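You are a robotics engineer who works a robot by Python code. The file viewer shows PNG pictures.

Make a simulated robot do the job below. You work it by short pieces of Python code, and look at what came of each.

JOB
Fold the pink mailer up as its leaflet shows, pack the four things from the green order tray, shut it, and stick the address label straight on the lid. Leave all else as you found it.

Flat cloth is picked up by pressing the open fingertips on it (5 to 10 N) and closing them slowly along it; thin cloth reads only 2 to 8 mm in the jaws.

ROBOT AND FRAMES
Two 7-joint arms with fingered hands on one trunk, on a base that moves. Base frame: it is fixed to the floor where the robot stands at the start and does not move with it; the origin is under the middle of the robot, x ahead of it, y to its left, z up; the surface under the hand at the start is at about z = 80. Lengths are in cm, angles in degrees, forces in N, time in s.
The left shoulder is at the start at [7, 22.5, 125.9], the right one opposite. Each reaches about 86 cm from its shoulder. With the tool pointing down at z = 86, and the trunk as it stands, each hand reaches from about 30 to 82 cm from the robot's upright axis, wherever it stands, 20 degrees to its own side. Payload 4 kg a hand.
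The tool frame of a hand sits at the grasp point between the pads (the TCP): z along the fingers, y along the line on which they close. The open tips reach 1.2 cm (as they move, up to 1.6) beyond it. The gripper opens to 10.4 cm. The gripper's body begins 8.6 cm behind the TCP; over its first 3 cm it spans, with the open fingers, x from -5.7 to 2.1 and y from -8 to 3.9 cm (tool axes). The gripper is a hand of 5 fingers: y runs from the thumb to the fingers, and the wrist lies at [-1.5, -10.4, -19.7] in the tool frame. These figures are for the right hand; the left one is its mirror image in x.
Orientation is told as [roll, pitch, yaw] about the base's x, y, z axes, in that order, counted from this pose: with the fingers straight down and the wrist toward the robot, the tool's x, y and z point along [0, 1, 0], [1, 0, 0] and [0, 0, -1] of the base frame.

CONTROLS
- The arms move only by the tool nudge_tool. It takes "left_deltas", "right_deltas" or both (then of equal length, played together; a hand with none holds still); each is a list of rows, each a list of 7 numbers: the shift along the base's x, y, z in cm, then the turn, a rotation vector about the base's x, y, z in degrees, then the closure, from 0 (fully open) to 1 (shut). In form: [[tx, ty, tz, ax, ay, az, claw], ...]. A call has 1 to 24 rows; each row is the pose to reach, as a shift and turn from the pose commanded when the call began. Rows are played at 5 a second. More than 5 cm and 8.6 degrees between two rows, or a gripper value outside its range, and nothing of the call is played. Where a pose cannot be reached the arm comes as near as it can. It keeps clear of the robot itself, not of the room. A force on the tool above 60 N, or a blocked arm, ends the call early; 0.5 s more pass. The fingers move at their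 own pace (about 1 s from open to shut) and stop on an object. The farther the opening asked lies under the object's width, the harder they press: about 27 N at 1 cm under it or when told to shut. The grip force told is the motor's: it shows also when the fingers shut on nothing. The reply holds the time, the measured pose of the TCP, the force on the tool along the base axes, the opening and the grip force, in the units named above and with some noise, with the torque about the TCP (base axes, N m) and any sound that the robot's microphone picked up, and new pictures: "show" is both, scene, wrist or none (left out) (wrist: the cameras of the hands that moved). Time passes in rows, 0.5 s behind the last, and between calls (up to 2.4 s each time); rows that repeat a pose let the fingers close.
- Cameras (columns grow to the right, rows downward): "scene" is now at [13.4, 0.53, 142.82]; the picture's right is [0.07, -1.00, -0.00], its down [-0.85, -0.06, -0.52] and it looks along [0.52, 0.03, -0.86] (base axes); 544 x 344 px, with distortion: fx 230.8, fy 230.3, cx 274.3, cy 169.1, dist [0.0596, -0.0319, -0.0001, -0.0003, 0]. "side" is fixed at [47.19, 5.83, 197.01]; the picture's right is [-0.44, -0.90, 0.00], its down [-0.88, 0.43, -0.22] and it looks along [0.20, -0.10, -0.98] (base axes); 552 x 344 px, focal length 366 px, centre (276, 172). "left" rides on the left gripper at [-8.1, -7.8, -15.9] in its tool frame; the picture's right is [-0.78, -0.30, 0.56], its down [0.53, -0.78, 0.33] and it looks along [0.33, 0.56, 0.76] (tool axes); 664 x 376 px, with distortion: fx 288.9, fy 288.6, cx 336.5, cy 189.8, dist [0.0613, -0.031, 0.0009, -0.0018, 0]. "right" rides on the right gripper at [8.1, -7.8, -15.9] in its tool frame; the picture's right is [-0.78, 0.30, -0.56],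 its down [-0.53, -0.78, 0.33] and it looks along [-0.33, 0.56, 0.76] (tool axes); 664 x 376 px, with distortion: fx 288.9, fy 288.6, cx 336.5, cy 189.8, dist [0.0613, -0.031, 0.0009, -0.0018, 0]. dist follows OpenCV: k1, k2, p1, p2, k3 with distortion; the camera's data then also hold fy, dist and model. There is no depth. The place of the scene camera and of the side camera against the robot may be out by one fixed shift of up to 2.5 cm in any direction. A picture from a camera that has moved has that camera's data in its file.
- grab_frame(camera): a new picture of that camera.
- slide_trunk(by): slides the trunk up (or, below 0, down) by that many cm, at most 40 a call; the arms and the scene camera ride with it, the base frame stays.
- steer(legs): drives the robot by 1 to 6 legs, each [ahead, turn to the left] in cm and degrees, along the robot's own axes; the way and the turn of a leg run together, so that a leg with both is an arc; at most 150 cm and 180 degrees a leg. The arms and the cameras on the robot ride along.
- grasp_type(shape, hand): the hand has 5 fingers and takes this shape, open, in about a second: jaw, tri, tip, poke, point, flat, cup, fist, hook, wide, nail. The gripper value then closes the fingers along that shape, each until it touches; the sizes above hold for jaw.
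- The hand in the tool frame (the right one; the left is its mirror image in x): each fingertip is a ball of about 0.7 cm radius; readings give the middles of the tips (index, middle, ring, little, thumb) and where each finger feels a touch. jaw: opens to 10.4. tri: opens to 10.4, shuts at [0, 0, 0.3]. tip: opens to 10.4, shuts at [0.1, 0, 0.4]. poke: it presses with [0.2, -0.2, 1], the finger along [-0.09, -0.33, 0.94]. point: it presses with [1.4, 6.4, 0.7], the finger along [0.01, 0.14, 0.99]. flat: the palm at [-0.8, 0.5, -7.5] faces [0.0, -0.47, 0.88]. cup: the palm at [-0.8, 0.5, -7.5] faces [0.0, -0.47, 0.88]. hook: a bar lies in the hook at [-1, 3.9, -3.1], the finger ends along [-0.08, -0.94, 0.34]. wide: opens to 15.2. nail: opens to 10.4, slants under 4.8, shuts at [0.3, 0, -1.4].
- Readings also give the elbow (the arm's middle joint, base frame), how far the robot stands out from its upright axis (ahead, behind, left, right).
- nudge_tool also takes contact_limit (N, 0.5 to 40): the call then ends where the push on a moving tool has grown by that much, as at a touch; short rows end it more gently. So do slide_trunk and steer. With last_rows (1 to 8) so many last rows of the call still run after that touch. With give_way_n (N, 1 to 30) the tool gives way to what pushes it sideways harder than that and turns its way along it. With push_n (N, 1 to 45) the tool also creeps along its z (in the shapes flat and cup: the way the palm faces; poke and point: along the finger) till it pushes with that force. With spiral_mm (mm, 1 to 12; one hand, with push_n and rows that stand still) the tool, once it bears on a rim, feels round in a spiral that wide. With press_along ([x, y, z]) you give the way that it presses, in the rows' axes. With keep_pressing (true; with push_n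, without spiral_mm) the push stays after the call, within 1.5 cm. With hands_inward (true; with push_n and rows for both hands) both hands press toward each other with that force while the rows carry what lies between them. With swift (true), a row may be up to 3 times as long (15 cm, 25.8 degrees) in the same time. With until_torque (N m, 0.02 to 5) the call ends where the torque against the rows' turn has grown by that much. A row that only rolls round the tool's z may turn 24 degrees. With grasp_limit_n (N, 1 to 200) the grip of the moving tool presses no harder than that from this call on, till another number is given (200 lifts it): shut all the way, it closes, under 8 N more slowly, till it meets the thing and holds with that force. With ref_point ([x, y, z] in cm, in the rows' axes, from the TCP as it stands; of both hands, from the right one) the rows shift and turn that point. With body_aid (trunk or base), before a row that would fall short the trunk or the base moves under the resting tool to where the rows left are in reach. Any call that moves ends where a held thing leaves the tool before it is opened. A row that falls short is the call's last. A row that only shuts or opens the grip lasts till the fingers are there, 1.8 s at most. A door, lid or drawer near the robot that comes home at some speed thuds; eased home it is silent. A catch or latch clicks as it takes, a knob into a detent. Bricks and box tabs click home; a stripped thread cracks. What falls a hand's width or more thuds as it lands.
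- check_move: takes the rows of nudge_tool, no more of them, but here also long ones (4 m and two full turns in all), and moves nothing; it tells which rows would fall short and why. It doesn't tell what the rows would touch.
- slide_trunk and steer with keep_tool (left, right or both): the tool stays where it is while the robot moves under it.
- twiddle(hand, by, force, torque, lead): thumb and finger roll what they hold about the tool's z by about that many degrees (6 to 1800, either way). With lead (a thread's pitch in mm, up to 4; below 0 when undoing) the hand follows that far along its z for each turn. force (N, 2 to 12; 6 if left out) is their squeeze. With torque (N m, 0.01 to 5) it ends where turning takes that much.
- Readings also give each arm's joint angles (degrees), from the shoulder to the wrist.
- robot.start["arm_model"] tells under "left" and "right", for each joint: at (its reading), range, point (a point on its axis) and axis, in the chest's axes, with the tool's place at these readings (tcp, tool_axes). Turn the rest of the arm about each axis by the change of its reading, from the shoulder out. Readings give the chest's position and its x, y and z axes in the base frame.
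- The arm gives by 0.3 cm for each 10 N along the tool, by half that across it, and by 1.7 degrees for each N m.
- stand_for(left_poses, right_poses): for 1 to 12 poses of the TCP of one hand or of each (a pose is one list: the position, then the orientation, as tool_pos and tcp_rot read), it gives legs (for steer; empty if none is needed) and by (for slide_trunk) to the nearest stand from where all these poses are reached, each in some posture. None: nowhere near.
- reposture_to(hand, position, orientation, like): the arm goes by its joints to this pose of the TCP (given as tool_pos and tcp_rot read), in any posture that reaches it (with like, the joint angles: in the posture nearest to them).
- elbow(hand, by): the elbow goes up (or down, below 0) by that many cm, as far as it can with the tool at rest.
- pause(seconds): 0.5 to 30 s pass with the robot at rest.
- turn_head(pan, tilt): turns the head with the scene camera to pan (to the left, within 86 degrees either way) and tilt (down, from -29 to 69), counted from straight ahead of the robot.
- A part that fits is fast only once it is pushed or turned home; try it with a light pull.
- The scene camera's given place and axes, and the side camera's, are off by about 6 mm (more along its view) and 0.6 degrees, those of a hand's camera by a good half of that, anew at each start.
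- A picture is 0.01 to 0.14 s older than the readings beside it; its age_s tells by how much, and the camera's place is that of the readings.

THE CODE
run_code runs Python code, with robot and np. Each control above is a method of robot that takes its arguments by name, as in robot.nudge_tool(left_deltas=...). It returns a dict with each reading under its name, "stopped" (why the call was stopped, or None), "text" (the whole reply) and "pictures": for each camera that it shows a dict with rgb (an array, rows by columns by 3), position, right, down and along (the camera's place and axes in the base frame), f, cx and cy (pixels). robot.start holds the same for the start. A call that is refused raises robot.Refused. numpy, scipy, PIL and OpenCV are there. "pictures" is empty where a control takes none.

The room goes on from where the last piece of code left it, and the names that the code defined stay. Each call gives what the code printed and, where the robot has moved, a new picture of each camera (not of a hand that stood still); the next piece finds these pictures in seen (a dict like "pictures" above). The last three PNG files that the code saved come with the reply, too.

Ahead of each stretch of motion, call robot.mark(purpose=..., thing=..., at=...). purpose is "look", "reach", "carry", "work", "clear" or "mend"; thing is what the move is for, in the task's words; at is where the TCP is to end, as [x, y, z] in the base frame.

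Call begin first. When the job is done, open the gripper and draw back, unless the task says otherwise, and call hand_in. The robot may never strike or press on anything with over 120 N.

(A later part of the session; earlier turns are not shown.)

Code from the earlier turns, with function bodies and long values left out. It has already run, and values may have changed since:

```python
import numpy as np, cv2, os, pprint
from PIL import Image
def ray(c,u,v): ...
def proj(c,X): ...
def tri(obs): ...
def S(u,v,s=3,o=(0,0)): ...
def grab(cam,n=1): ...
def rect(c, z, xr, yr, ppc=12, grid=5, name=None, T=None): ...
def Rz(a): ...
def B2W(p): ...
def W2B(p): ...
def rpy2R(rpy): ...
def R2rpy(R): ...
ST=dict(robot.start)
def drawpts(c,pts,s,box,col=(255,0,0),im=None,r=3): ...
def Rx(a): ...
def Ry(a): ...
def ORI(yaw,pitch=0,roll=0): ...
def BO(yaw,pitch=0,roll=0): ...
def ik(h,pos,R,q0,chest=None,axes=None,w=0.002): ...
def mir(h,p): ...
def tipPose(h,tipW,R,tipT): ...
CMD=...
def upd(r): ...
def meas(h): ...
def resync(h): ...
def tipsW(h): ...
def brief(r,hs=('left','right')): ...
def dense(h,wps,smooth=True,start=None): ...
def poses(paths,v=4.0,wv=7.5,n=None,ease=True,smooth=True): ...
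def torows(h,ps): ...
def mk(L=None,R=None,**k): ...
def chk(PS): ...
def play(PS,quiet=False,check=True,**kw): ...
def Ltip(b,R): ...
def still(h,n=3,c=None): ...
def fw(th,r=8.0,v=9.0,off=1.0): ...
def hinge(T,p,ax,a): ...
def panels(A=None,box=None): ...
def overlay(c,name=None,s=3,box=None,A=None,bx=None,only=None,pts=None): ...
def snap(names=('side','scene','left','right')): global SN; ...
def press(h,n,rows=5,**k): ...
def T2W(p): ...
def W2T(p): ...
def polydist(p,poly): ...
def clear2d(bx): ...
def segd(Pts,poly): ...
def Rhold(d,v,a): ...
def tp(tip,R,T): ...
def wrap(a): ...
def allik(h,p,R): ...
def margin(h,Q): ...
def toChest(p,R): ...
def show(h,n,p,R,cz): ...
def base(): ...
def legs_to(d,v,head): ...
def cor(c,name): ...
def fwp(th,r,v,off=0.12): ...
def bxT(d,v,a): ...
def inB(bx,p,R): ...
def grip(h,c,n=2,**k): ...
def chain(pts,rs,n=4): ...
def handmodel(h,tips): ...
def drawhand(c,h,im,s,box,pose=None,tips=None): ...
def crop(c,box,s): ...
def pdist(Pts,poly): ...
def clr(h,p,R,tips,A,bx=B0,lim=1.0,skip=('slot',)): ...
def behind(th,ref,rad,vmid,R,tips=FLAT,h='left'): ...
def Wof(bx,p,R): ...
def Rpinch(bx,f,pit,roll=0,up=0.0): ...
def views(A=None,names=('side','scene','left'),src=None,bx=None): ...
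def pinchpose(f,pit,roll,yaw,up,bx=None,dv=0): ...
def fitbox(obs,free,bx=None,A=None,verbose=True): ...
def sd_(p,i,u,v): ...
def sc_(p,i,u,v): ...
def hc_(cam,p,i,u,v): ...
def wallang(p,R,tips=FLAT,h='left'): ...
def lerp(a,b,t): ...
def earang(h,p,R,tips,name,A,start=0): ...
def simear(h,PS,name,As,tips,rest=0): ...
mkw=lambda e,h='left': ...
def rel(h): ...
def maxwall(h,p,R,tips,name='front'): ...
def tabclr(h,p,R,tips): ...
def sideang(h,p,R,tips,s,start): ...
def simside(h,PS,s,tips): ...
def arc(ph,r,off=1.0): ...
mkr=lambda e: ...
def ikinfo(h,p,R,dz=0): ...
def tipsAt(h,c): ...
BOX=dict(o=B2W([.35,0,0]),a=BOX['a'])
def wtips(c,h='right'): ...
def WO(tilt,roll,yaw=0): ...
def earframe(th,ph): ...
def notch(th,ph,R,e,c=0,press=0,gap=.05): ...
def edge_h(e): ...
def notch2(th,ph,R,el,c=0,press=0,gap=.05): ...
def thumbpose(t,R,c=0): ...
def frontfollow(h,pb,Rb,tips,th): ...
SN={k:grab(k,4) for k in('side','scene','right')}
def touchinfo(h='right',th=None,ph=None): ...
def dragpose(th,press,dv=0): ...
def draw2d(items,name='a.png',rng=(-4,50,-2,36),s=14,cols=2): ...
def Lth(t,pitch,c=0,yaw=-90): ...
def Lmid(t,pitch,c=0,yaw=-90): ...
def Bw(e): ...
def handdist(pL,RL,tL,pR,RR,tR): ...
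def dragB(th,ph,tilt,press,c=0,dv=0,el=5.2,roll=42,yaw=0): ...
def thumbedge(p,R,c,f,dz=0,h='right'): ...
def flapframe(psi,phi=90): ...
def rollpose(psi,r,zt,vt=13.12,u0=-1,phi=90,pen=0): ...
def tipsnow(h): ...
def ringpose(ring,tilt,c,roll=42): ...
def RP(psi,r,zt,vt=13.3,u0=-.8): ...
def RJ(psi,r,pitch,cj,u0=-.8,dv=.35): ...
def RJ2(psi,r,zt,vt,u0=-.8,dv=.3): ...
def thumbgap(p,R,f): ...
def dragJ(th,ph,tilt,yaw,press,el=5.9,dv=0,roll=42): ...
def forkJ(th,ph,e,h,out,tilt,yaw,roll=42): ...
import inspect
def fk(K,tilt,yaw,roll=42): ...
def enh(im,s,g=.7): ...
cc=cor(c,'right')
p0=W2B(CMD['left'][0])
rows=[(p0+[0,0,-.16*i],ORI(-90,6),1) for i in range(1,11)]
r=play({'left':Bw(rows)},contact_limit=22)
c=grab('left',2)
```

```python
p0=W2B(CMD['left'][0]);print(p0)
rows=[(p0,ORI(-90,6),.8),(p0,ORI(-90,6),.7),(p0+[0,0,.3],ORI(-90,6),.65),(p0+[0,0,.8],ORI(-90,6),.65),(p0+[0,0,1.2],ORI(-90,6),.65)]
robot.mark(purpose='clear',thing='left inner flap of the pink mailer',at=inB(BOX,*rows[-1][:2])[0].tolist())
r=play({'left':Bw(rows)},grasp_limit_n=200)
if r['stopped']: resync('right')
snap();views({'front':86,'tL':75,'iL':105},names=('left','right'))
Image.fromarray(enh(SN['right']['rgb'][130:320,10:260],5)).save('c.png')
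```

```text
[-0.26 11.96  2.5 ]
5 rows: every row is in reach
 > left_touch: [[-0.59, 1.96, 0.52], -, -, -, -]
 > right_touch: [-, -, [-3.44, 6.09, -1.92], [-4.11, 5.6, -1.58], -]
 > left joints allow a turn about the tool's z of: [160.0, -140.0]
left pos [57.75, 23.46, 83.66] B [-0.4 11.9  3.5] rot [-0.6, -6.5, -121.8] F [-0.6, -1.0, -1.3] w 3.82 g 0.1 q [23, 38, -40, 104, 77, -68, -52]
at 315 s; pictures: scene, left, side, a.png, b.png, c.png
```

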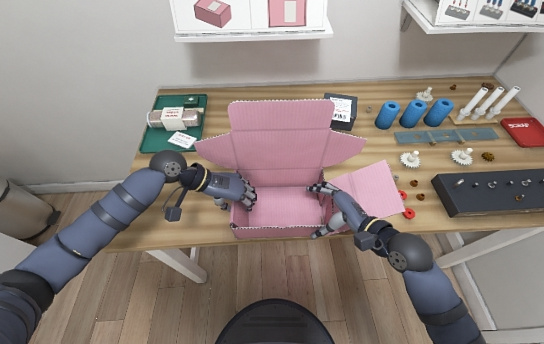

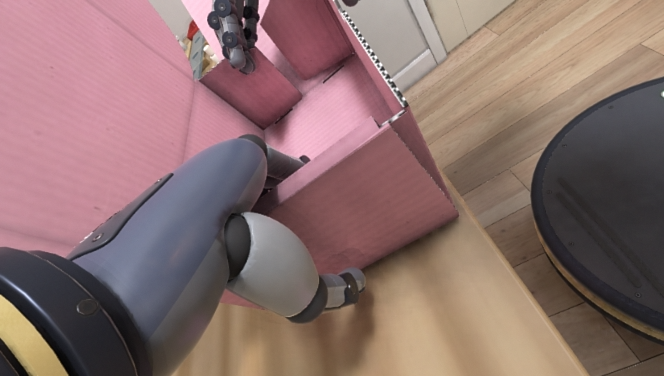

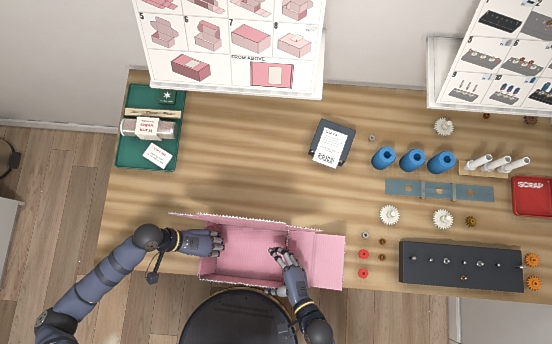

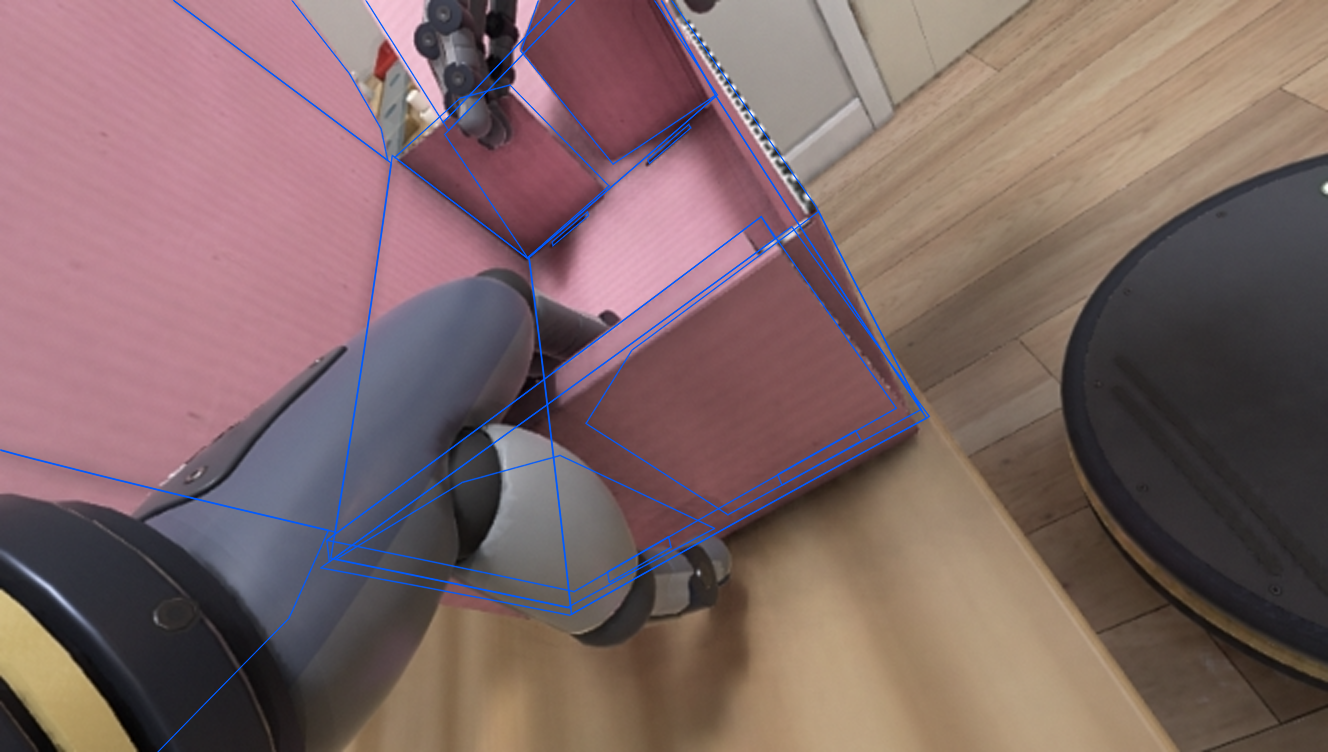

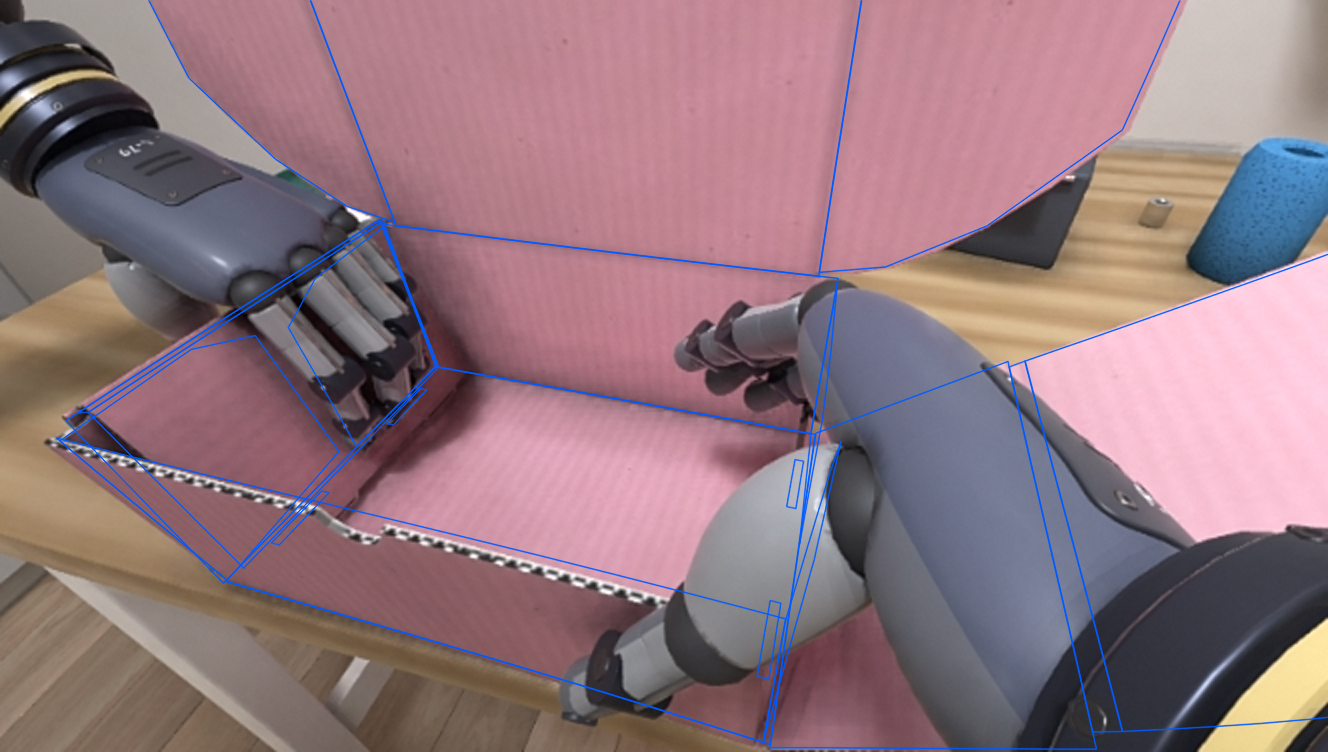

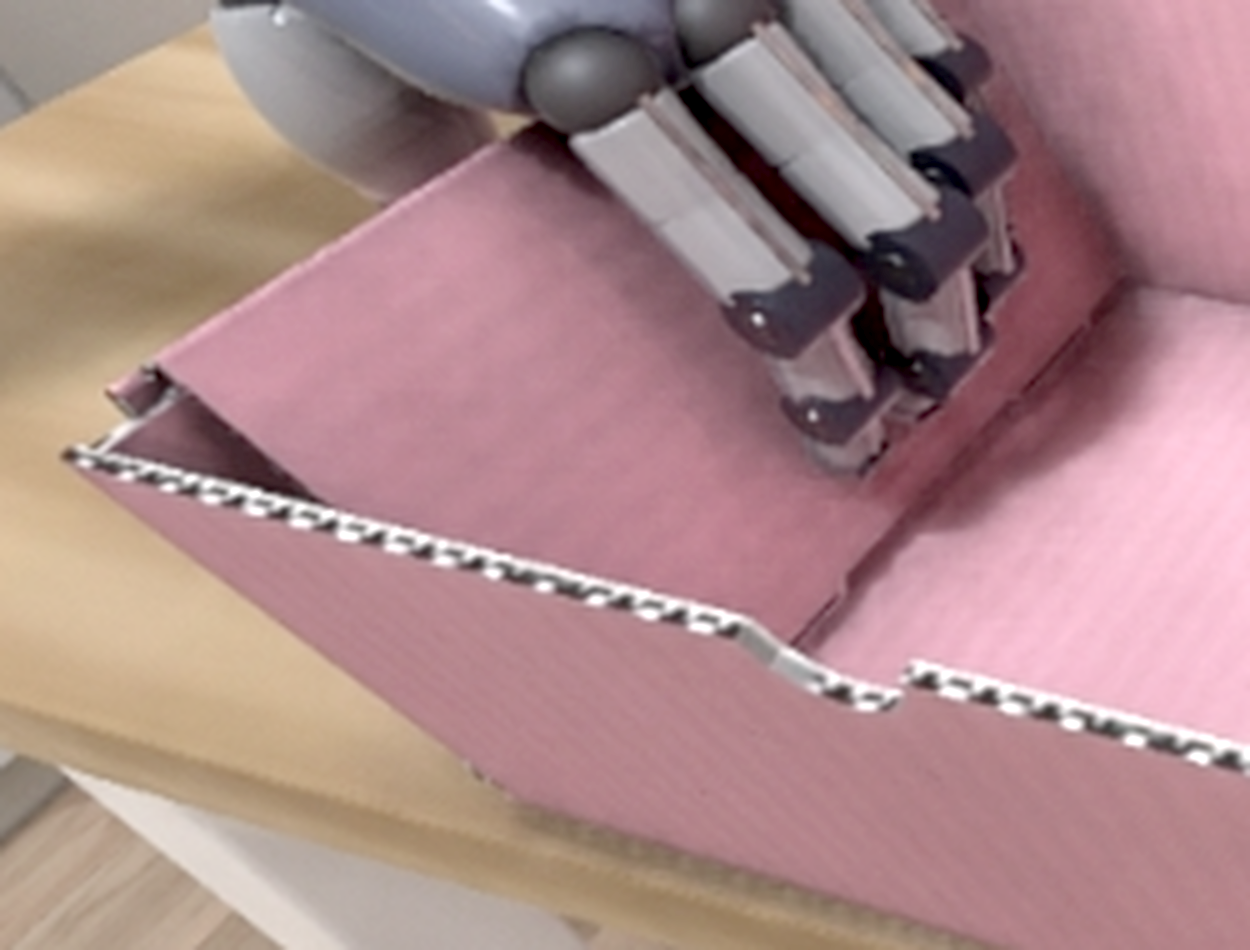

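```python
SN['left']=grab('left',4);SN['right']=grab('right',4)
Image.fromarray(enh(SN['left']['rgb'][90:160,345:425],14,1)).save('a.png')
Image.fromarray(enh(SN['right']['rgb'][185:240,15:80],17,1)).save('b.png')
for n in('left','right'): print(n,W2B(cor(SN[n],n)['position']).round(1))
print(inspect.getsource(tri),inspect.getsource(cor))
```

```text
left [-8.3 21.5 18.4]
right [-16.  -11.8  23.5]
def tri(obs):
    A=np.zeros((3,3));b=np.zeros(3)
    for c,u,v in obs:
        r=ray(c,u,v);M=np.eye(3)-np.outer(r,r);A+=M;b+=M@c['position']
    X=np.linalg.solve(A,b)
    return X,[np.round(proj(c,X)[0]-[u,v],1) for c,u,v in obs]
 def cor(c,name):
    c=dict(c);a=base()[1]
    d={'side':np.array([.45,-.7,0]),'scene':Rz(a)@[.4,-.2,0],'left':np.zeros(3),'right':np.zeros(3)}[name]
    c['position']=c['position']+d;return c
at 318 s; pictures: a.png, b.png
```

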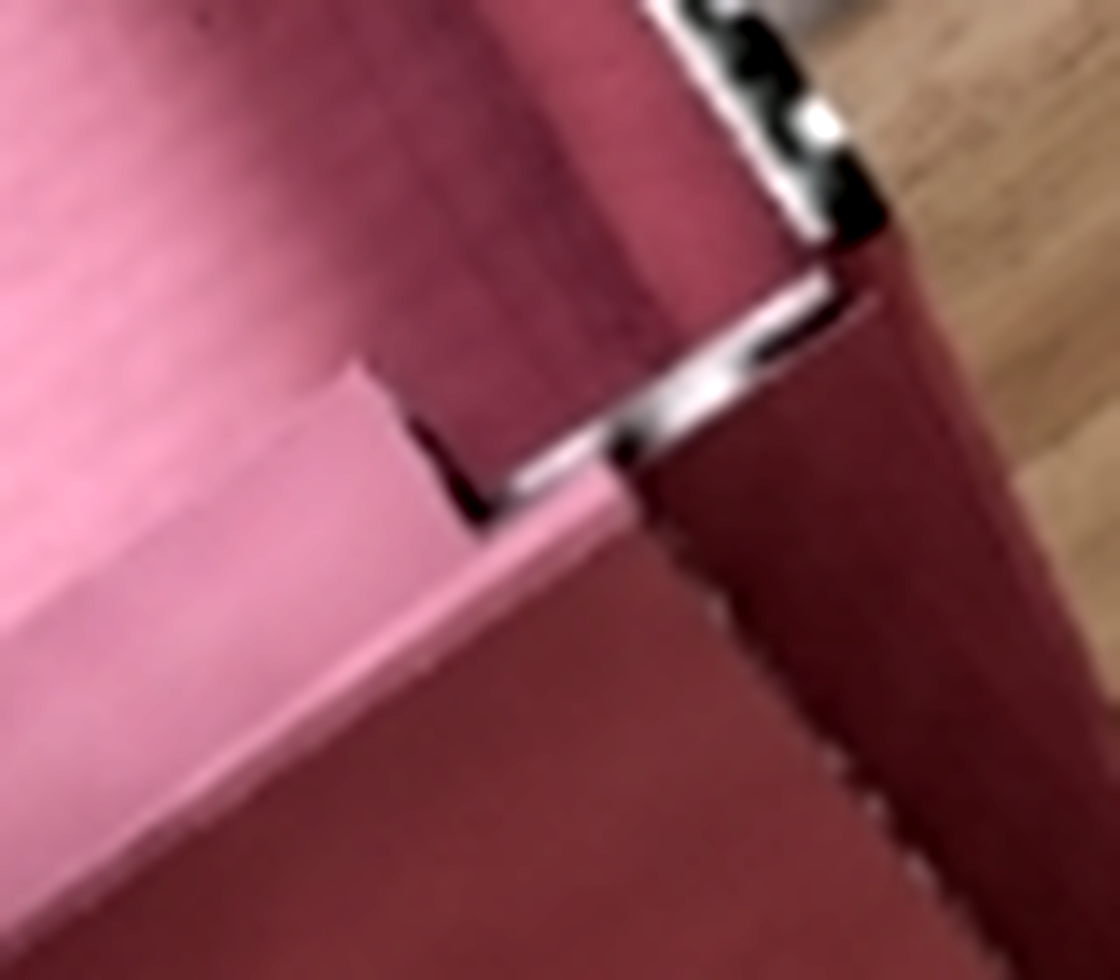

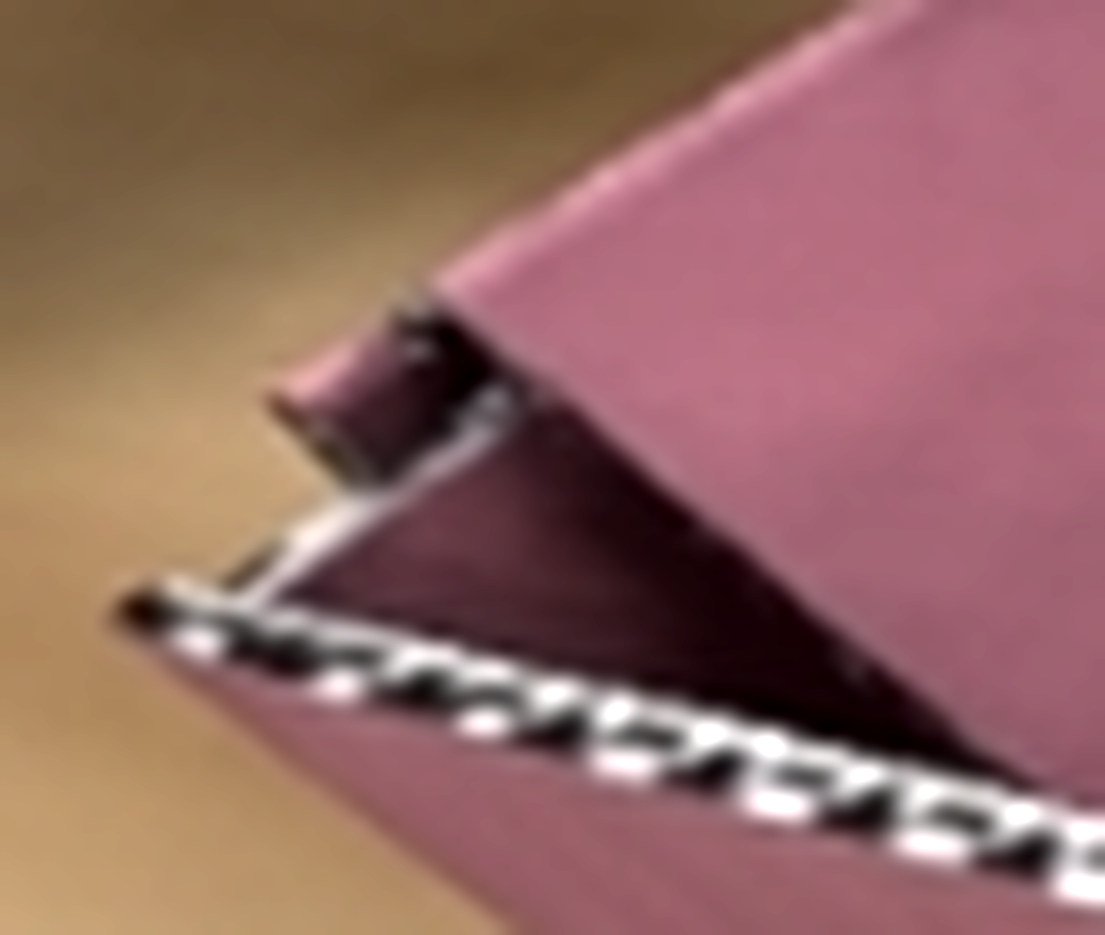

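```python
cl,cr=cor(SN['left'],'left'),cor(SN['right'],'right')
def Lp(u,v): return (cl,345+(u+.5)/14-.5,90+(v+.5)/14-.5)
def Rp(u,v): return (cr,15+(u+.5)/17-.5,185+(v+.5)/17-.5)
for nm,a_,b_ in [('t end',(615,492),(292,398)),('i end',(372,388),(445,305)),('front wall corner',(862,215),(150,605)),('ear top root',(850,290),(235,590))]:
    X,res=tri([Lp(*a_),Rp(*b_)]);print(nm,W2B(X).round(2),res)
# use shared u to intersect in the v-z plane
def vz(obs):
    A=[];b=[]
    for c,u,v in obs:
        o=W2B(c['position']);d=Rz(-BOX['a'])@ray(c,u,v);n=np.array([d[2],-d[1]]);n/=np.linalg.norm(n);A.append(n);b.append(n@o[1:])
    return np.linalg.solve(A,b)
print(vz([Lp(615,492),Rp(292,398)]),vz([Lp(372,388),Rp(445,305)]))
```

```text
t end [-7.66 12.63 10.17] [array([ 3.5, -1.2]), array([ 1.9, -1.6])]
i end [-7.27 12.02 10.5 ] [array([ 4. , -1.2]), array([ 2.1, -2. ])]
front wall corner [-8.62 12.14 10.05] [array([ 3.2, -1.3]), array([ 2. , -1.5])]
ear top root [-8.44 12.17  9.88] [array([ 2. , -0.8]), array([ 1.3, -0.9])]
[12.57 10.18] [11.94 10.5 ]
at 318 s; pictures: none, as the robot has not moved
```

```python
rows=[(np.array([-.4,11.95+.2*f,3.5-.6*f]),ORI(-90,6),c) for f,c in zip([0,.2,.4,.6,.8,1,1,1,1],[.65,.7,.74,.78,.82,.86,.9,1,1])]
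robot.mark(purpose='mend',thing='left inner flap of the pink mailer (tabs into slots)',at=inB(BOX,*rows[-1][:2])[0].tolist())
r=play({'left':Bw(rows)},grasp_limit_n=6)
if r['stopped']: resync('right')
touchinfo('left')
c=grab('right',2);Image.fromarray(enh(c['rgb'][130:320,10:260],5)).save('a.png')
if not r['stopped'] and ST['left_gripper_width']<1.6:
    r=press('left',35,rows=8);print(r['text'] if 'click' in r['text'] else 'no click',ST['left_moment']);touchinfo('left')
    SN['left']=grab('left',2);SN['right']=grab('right',2)
    Image.fromarray(enh(SN['right']['rgb'][130:320,10:260],5)).save('b.png');Image.fromarray(enh(SN['left']['rgb'][60:310,180:480],4)).save('c.png')
```

```text
9 rows: every row is in reach
 > left_mean force: [-0.44, -2.19, 3.68]
 > left_touch: [[-0.56, 0.81, 0.32], -, -, [4.29, 0.91, -1.22], [-0.08, -0.61, 0.23]]
 > right_mean force: [-0.23, 0.27, 2.69]
 > right_touch: [-, -, [-3.35, 6.05, -1.89], [-4.0, 5.61, -1.67], -]
 > left joints allow a turn about the tool's z of: [160.0, -140.0]
left pos [57.88, 23.74, 82.97] B [-0.5 12.2  2.8] rot [-0.3, -6.2, -121.9] F [-0.8, -1.8, 3.5] w 2.09 g 5.8 q [22, 38, -40, 104, 77, -68, -53]
index [-0.56, 0.81, 0.32] box [-1.04 11.37  2.59] 
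little [4.29, 0.91, -1.22] box [ 3.82 11.43  4.11] 
thumb [-0.08, -0.61, 0.23] box [-0.56 12.79  2.53] 
F box [ 0.3 -2.   3.5]
at 322 s; pictures: scene, left, side, a.png
```

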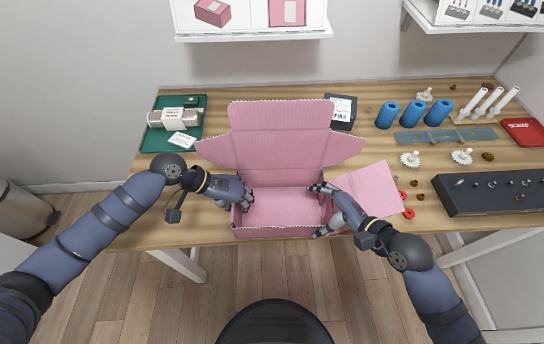

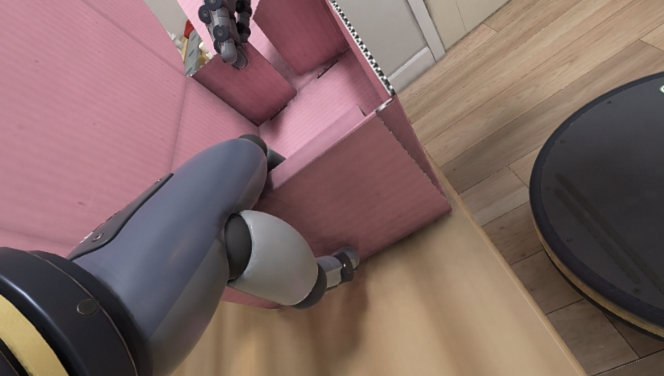

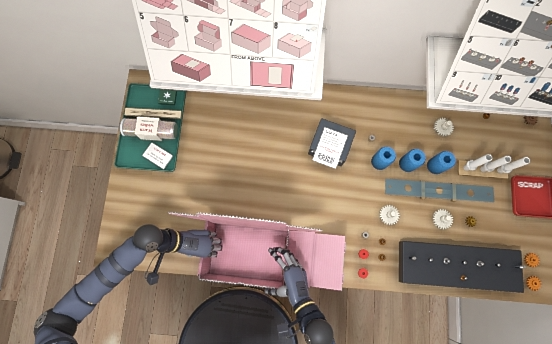

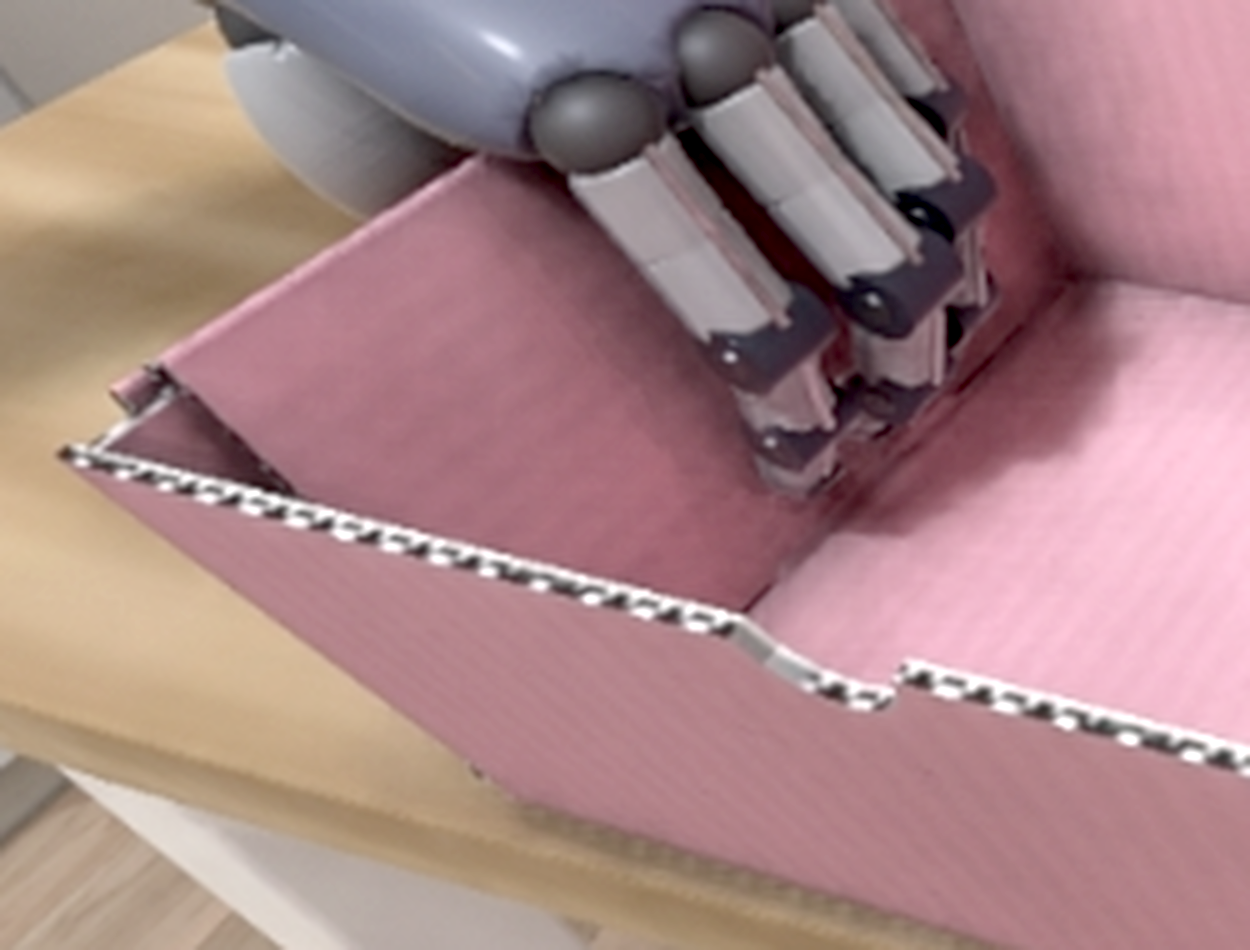

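```python
r=press('left',32,rows=8);print(r['text'] if 'click' in r['text'] else 'no click',ST['left_moment']);touchinfo('left')
SN['left']=grab('left',2);SN['right']=grab('right',3)
Image.fromarray(enh(SN['right']['rgb'][130:320,10:260],5)).save('a.png');Image.fromarray(enh(SN['left']['rgb'][60:310,180:480],4)).save('b.png')
Image.fromarray(enh(SN['right']['rgb'][185:240,15:80],17,1)).save('c.png')
```

```text
> left_mean force: [0.47, 2.2, 25.11]
 > left_still pressing with: 32
 > left_touch: [-, -, -, -, [-0.25, -0.92, 0.32]]
 > right_mean force: [1.06, -0.81, 1.27]
 > right_touch: [-, -, [-3.42, 6.19, -1.91], [-4.01, 5.65, -1.59], -]
 > left joints allow a turn about the tool's z of: [160.0, -130.0]
left pos [57.95, 23.38, 82.36] B [-0.2 11.9  2.2] rot [1.9, -6.4, -122.1] F [2.0, 1.0, 30.3] w 1.51 g 5.7 q [22, 38, -40, 103, 75, -66, -54]
no click [-0.06, -0.8, -0.09]
thumb [-0.25, -0.92, 0.32] box [-0.47 12.82  1.78] 
F box [ 1.2  1.9 30.3]
at 326 s; pictures: scene, left, side, a.png, b.png, c.png
```

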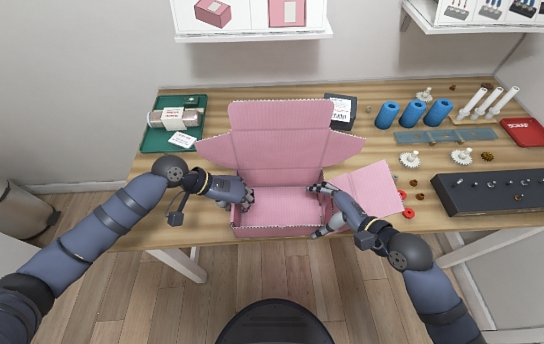

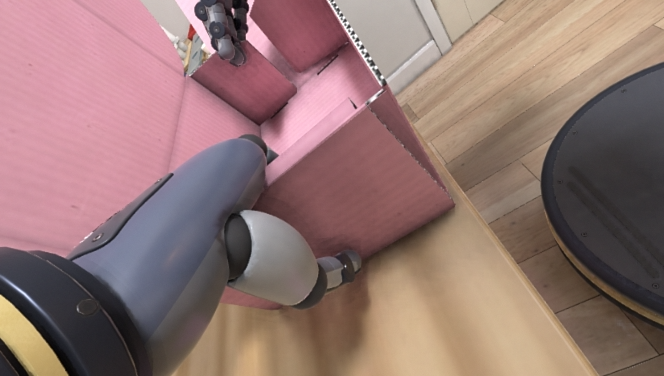

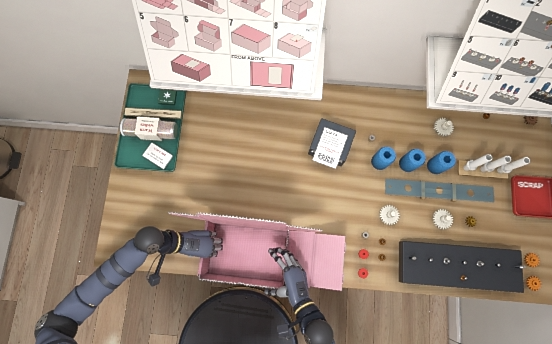

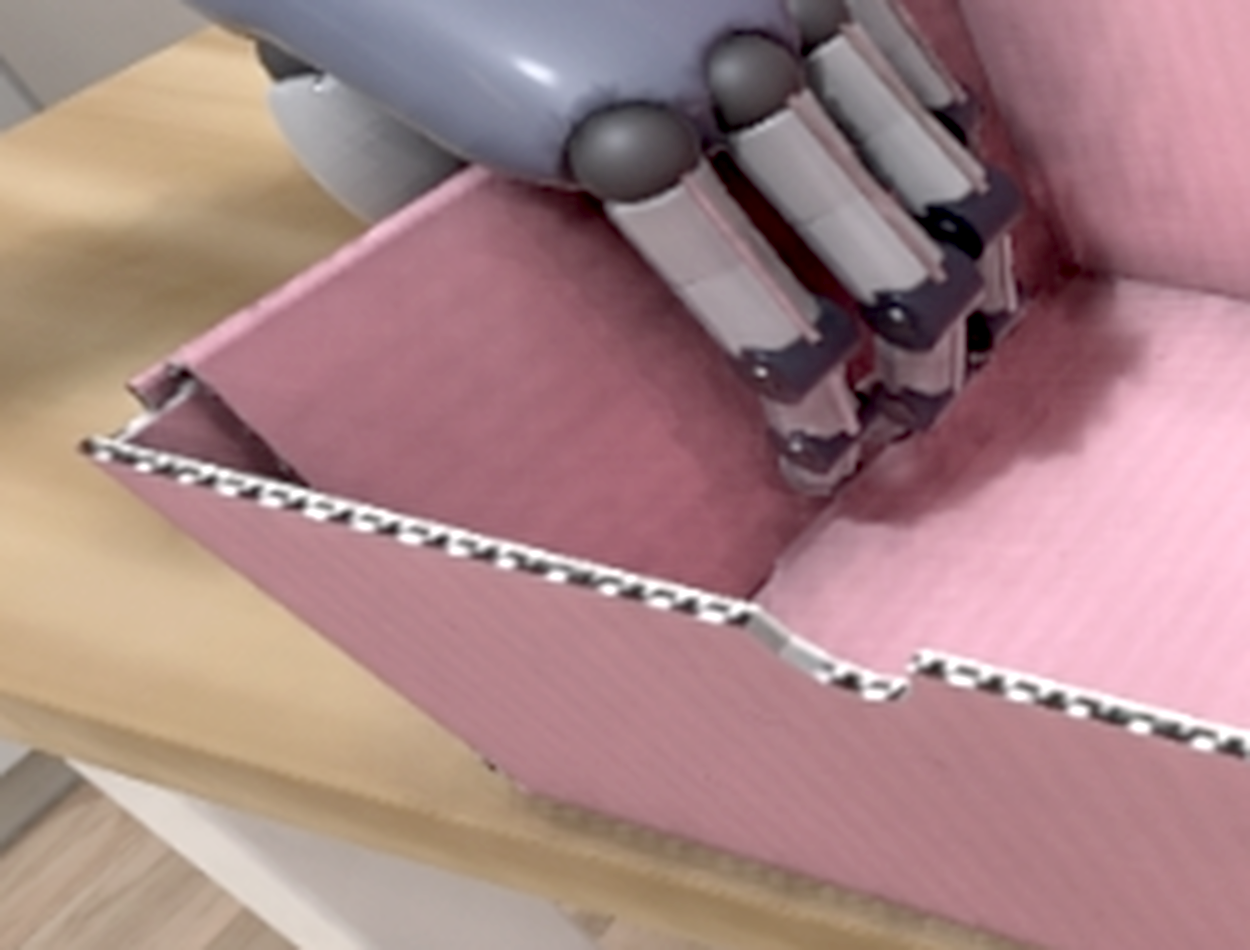

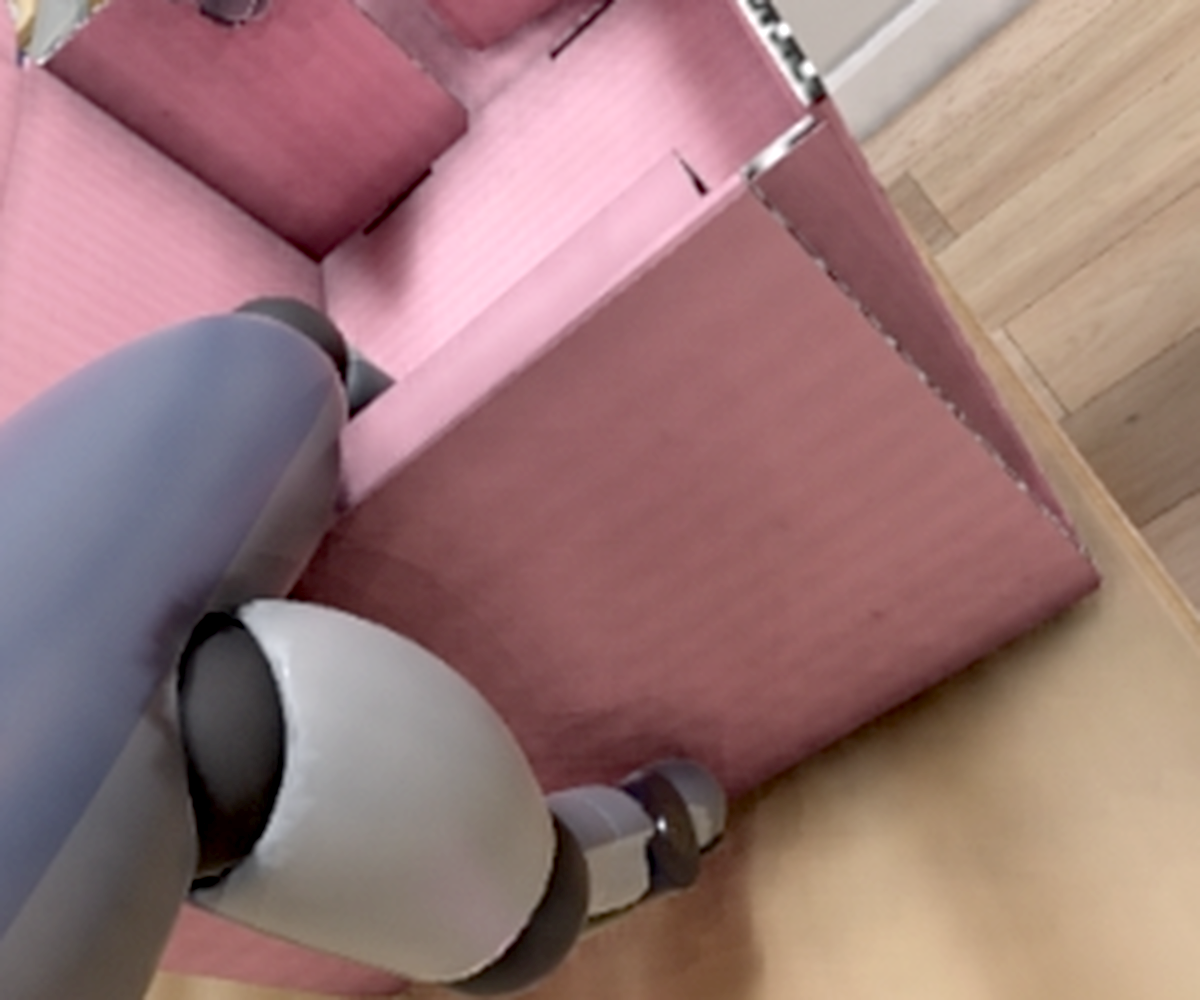

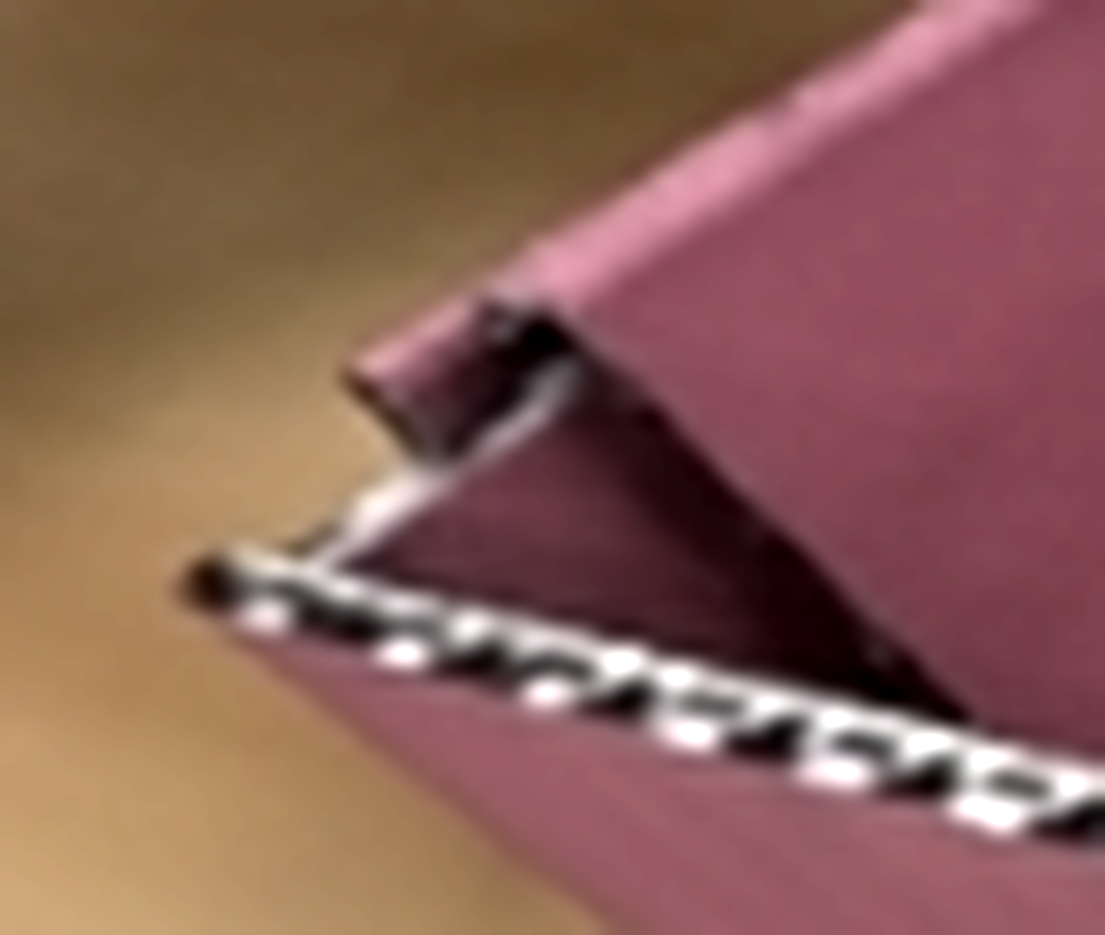

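```python
Image.fromarray(enh(SN['right']['rgb'][170:260,150:240],12)).save('a.png')
Image.fromarray(enh(SN['left']['rgb'][70:140,325:405],14,1)).save('b.png')
c=grab('side',6);Image.fromarray(enh(c['rgb'][215:295,185:245],14)).save('c.png')
print(ST['left_fingertips'],ST['left_touch']);print((Rz(-BOX['a'])@(tipsnow('left')-BOX['o']).T).T.round(2))
```

```text
[[-0.49, 0.91, 0.14], [1.11, 1.21, 0.33], [2.67, 1.92, -0.03], [4.29, 0.95, -1.3], [-0.32, -1.53, 0.33]] [None, None, None, None, [-0.25, -0.92, 0.32]]
[[-0.72 11.02  2.16]
 [ 0.88 10.7   2.05]
 [ 2.43 10.03  2.54]
 [ 4.01 11.14  3.75]
 [-0.53 13.42  1.7 ]]
at 329 s; pictures: a.png, b.png, c.png
```

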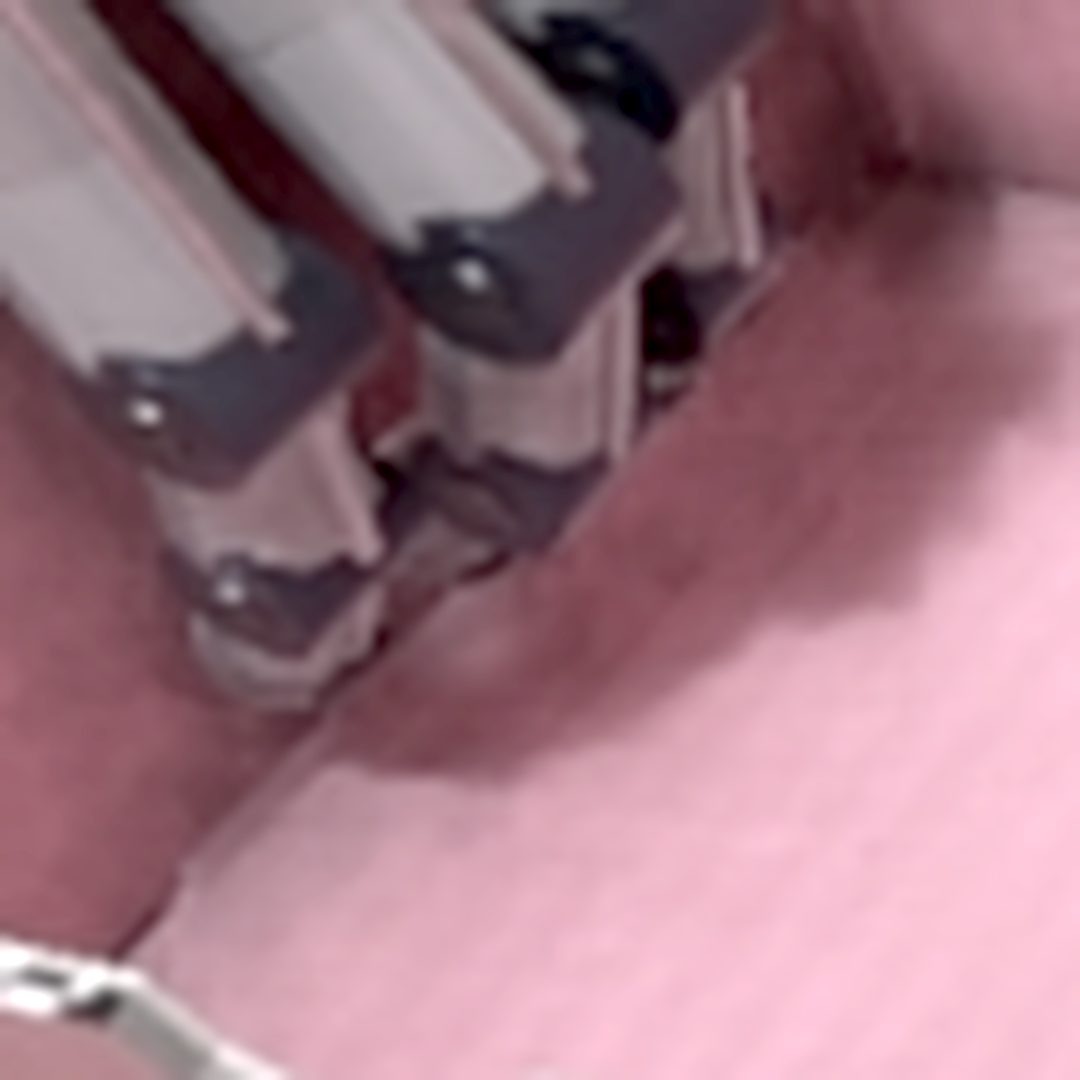

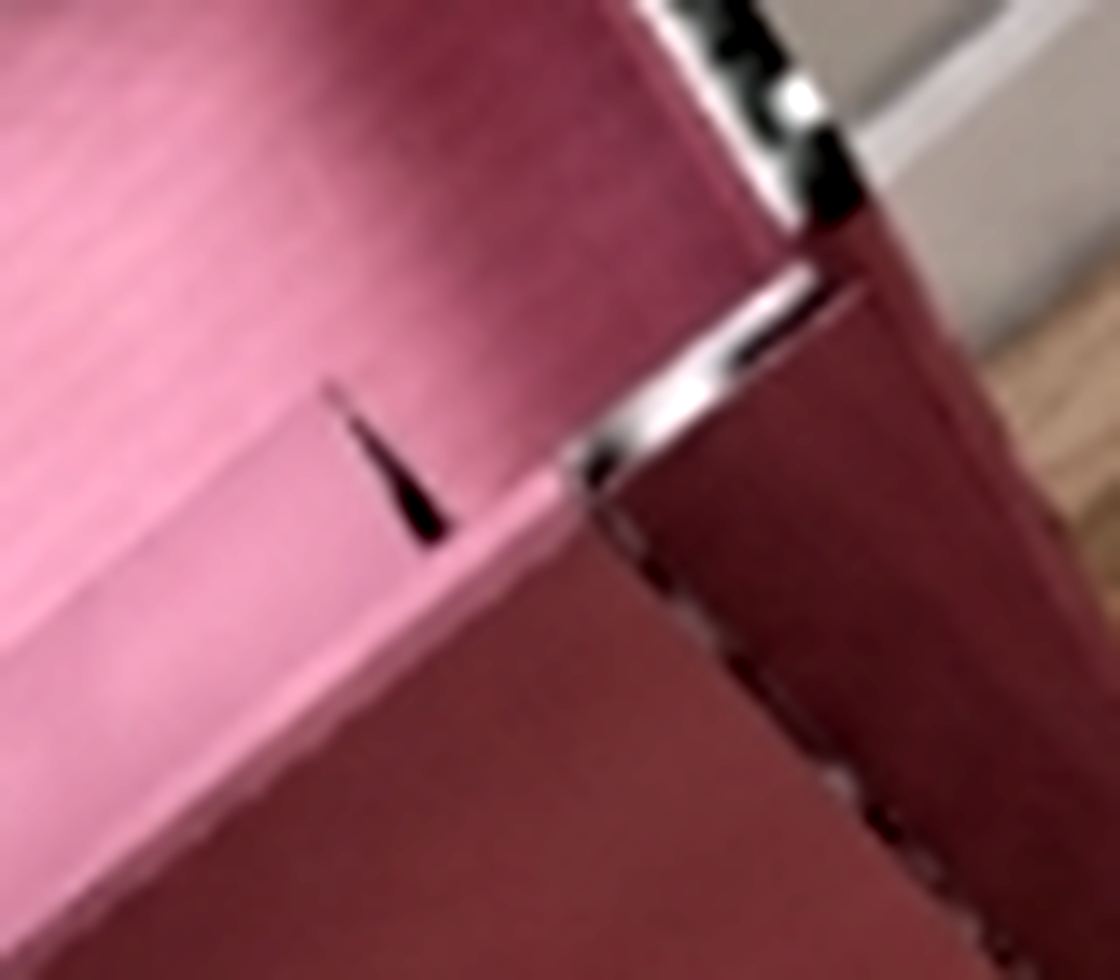

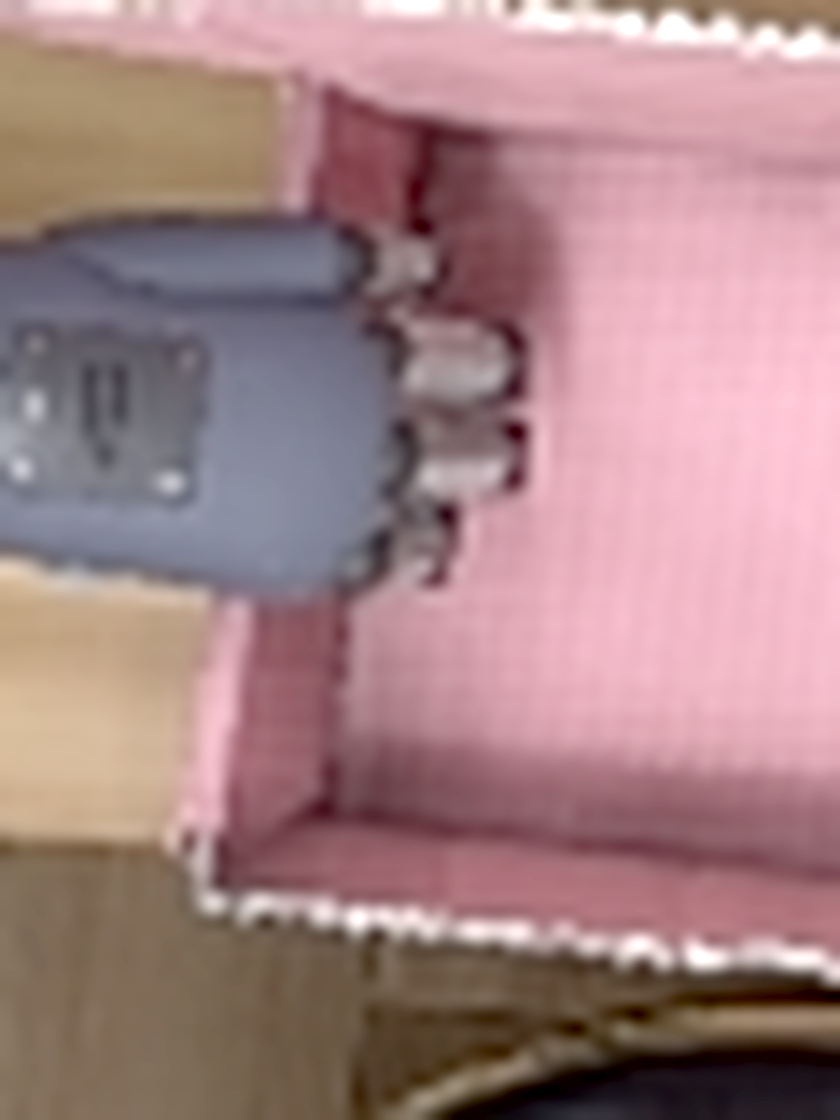

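```python
r=press('left',32,rows=5,grasp_limit_n=14);print(r['text'] if 'click' in r['text'] else 'no click',ST['left_moment']);touchinfo('left');print(ST['left_fingertips'])
SN['left']=grab('left',2);SN['right']=grab('right',3)
Image.fromarray(enh(SN['right']['rgb'][170:260,150:240],12)).save('a.png')
Image.fromarray(enh(SN['right']['rgb'][185:240,15:80],17,1)).save('b.png')
```

```text
> left_mean force: [1.95, 3.11, 31.32]
 > left_still pressing with: 32
 > left_touch: [[-0.58, 0.3, 0.24], [1.11, 0.3, 0.18], -, [4.28, 0.46, -1.28], [-0.14, -0.77, 0.32]]
 > right_mean force: [0.09, -0.07, 1.12]
 > right_touch: [-, -, [-3.5, 6.09, -1.67], [-3.93, 5.57, -1.63], -]
 > left joints allow a turn about the tool's z of: [160.0, -130.0]
left pos [57.98, 23.42, 82.34] B [-0.2 12.   2.2] rot [1.9, -6.1, -122.2] F [2.2, 3.5, 30.7] w 1.31 g 14.0 q [22, 38, -40, 103, 75, -66, -54]
no click [0.0, -1.01, -0.11]
index [-0.58, 0.3, 0.24] box [-0.8  11.67  1.96] 
middle [1.11, 0.3, 0.18] box [ 0.89 11.67  2.08] 
little [4.28, 0.46, -1.28] box [ 4.01 11.66  3.65] 
thumb [-0.14, -0.77, 0.32] box [-0.35 12.72  1.79] 
F box [ 0.   4.1 30.7]
[[-0.66, 0.83, 0.12], [1.09, 1.03, 0.27], [2.76, 1.5, -0.11], [4.29, 0.95, -1.3], [-0.2, -1.27, 0.16]]
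at 333 s; pictures: scene, side, a.png, b.png
```

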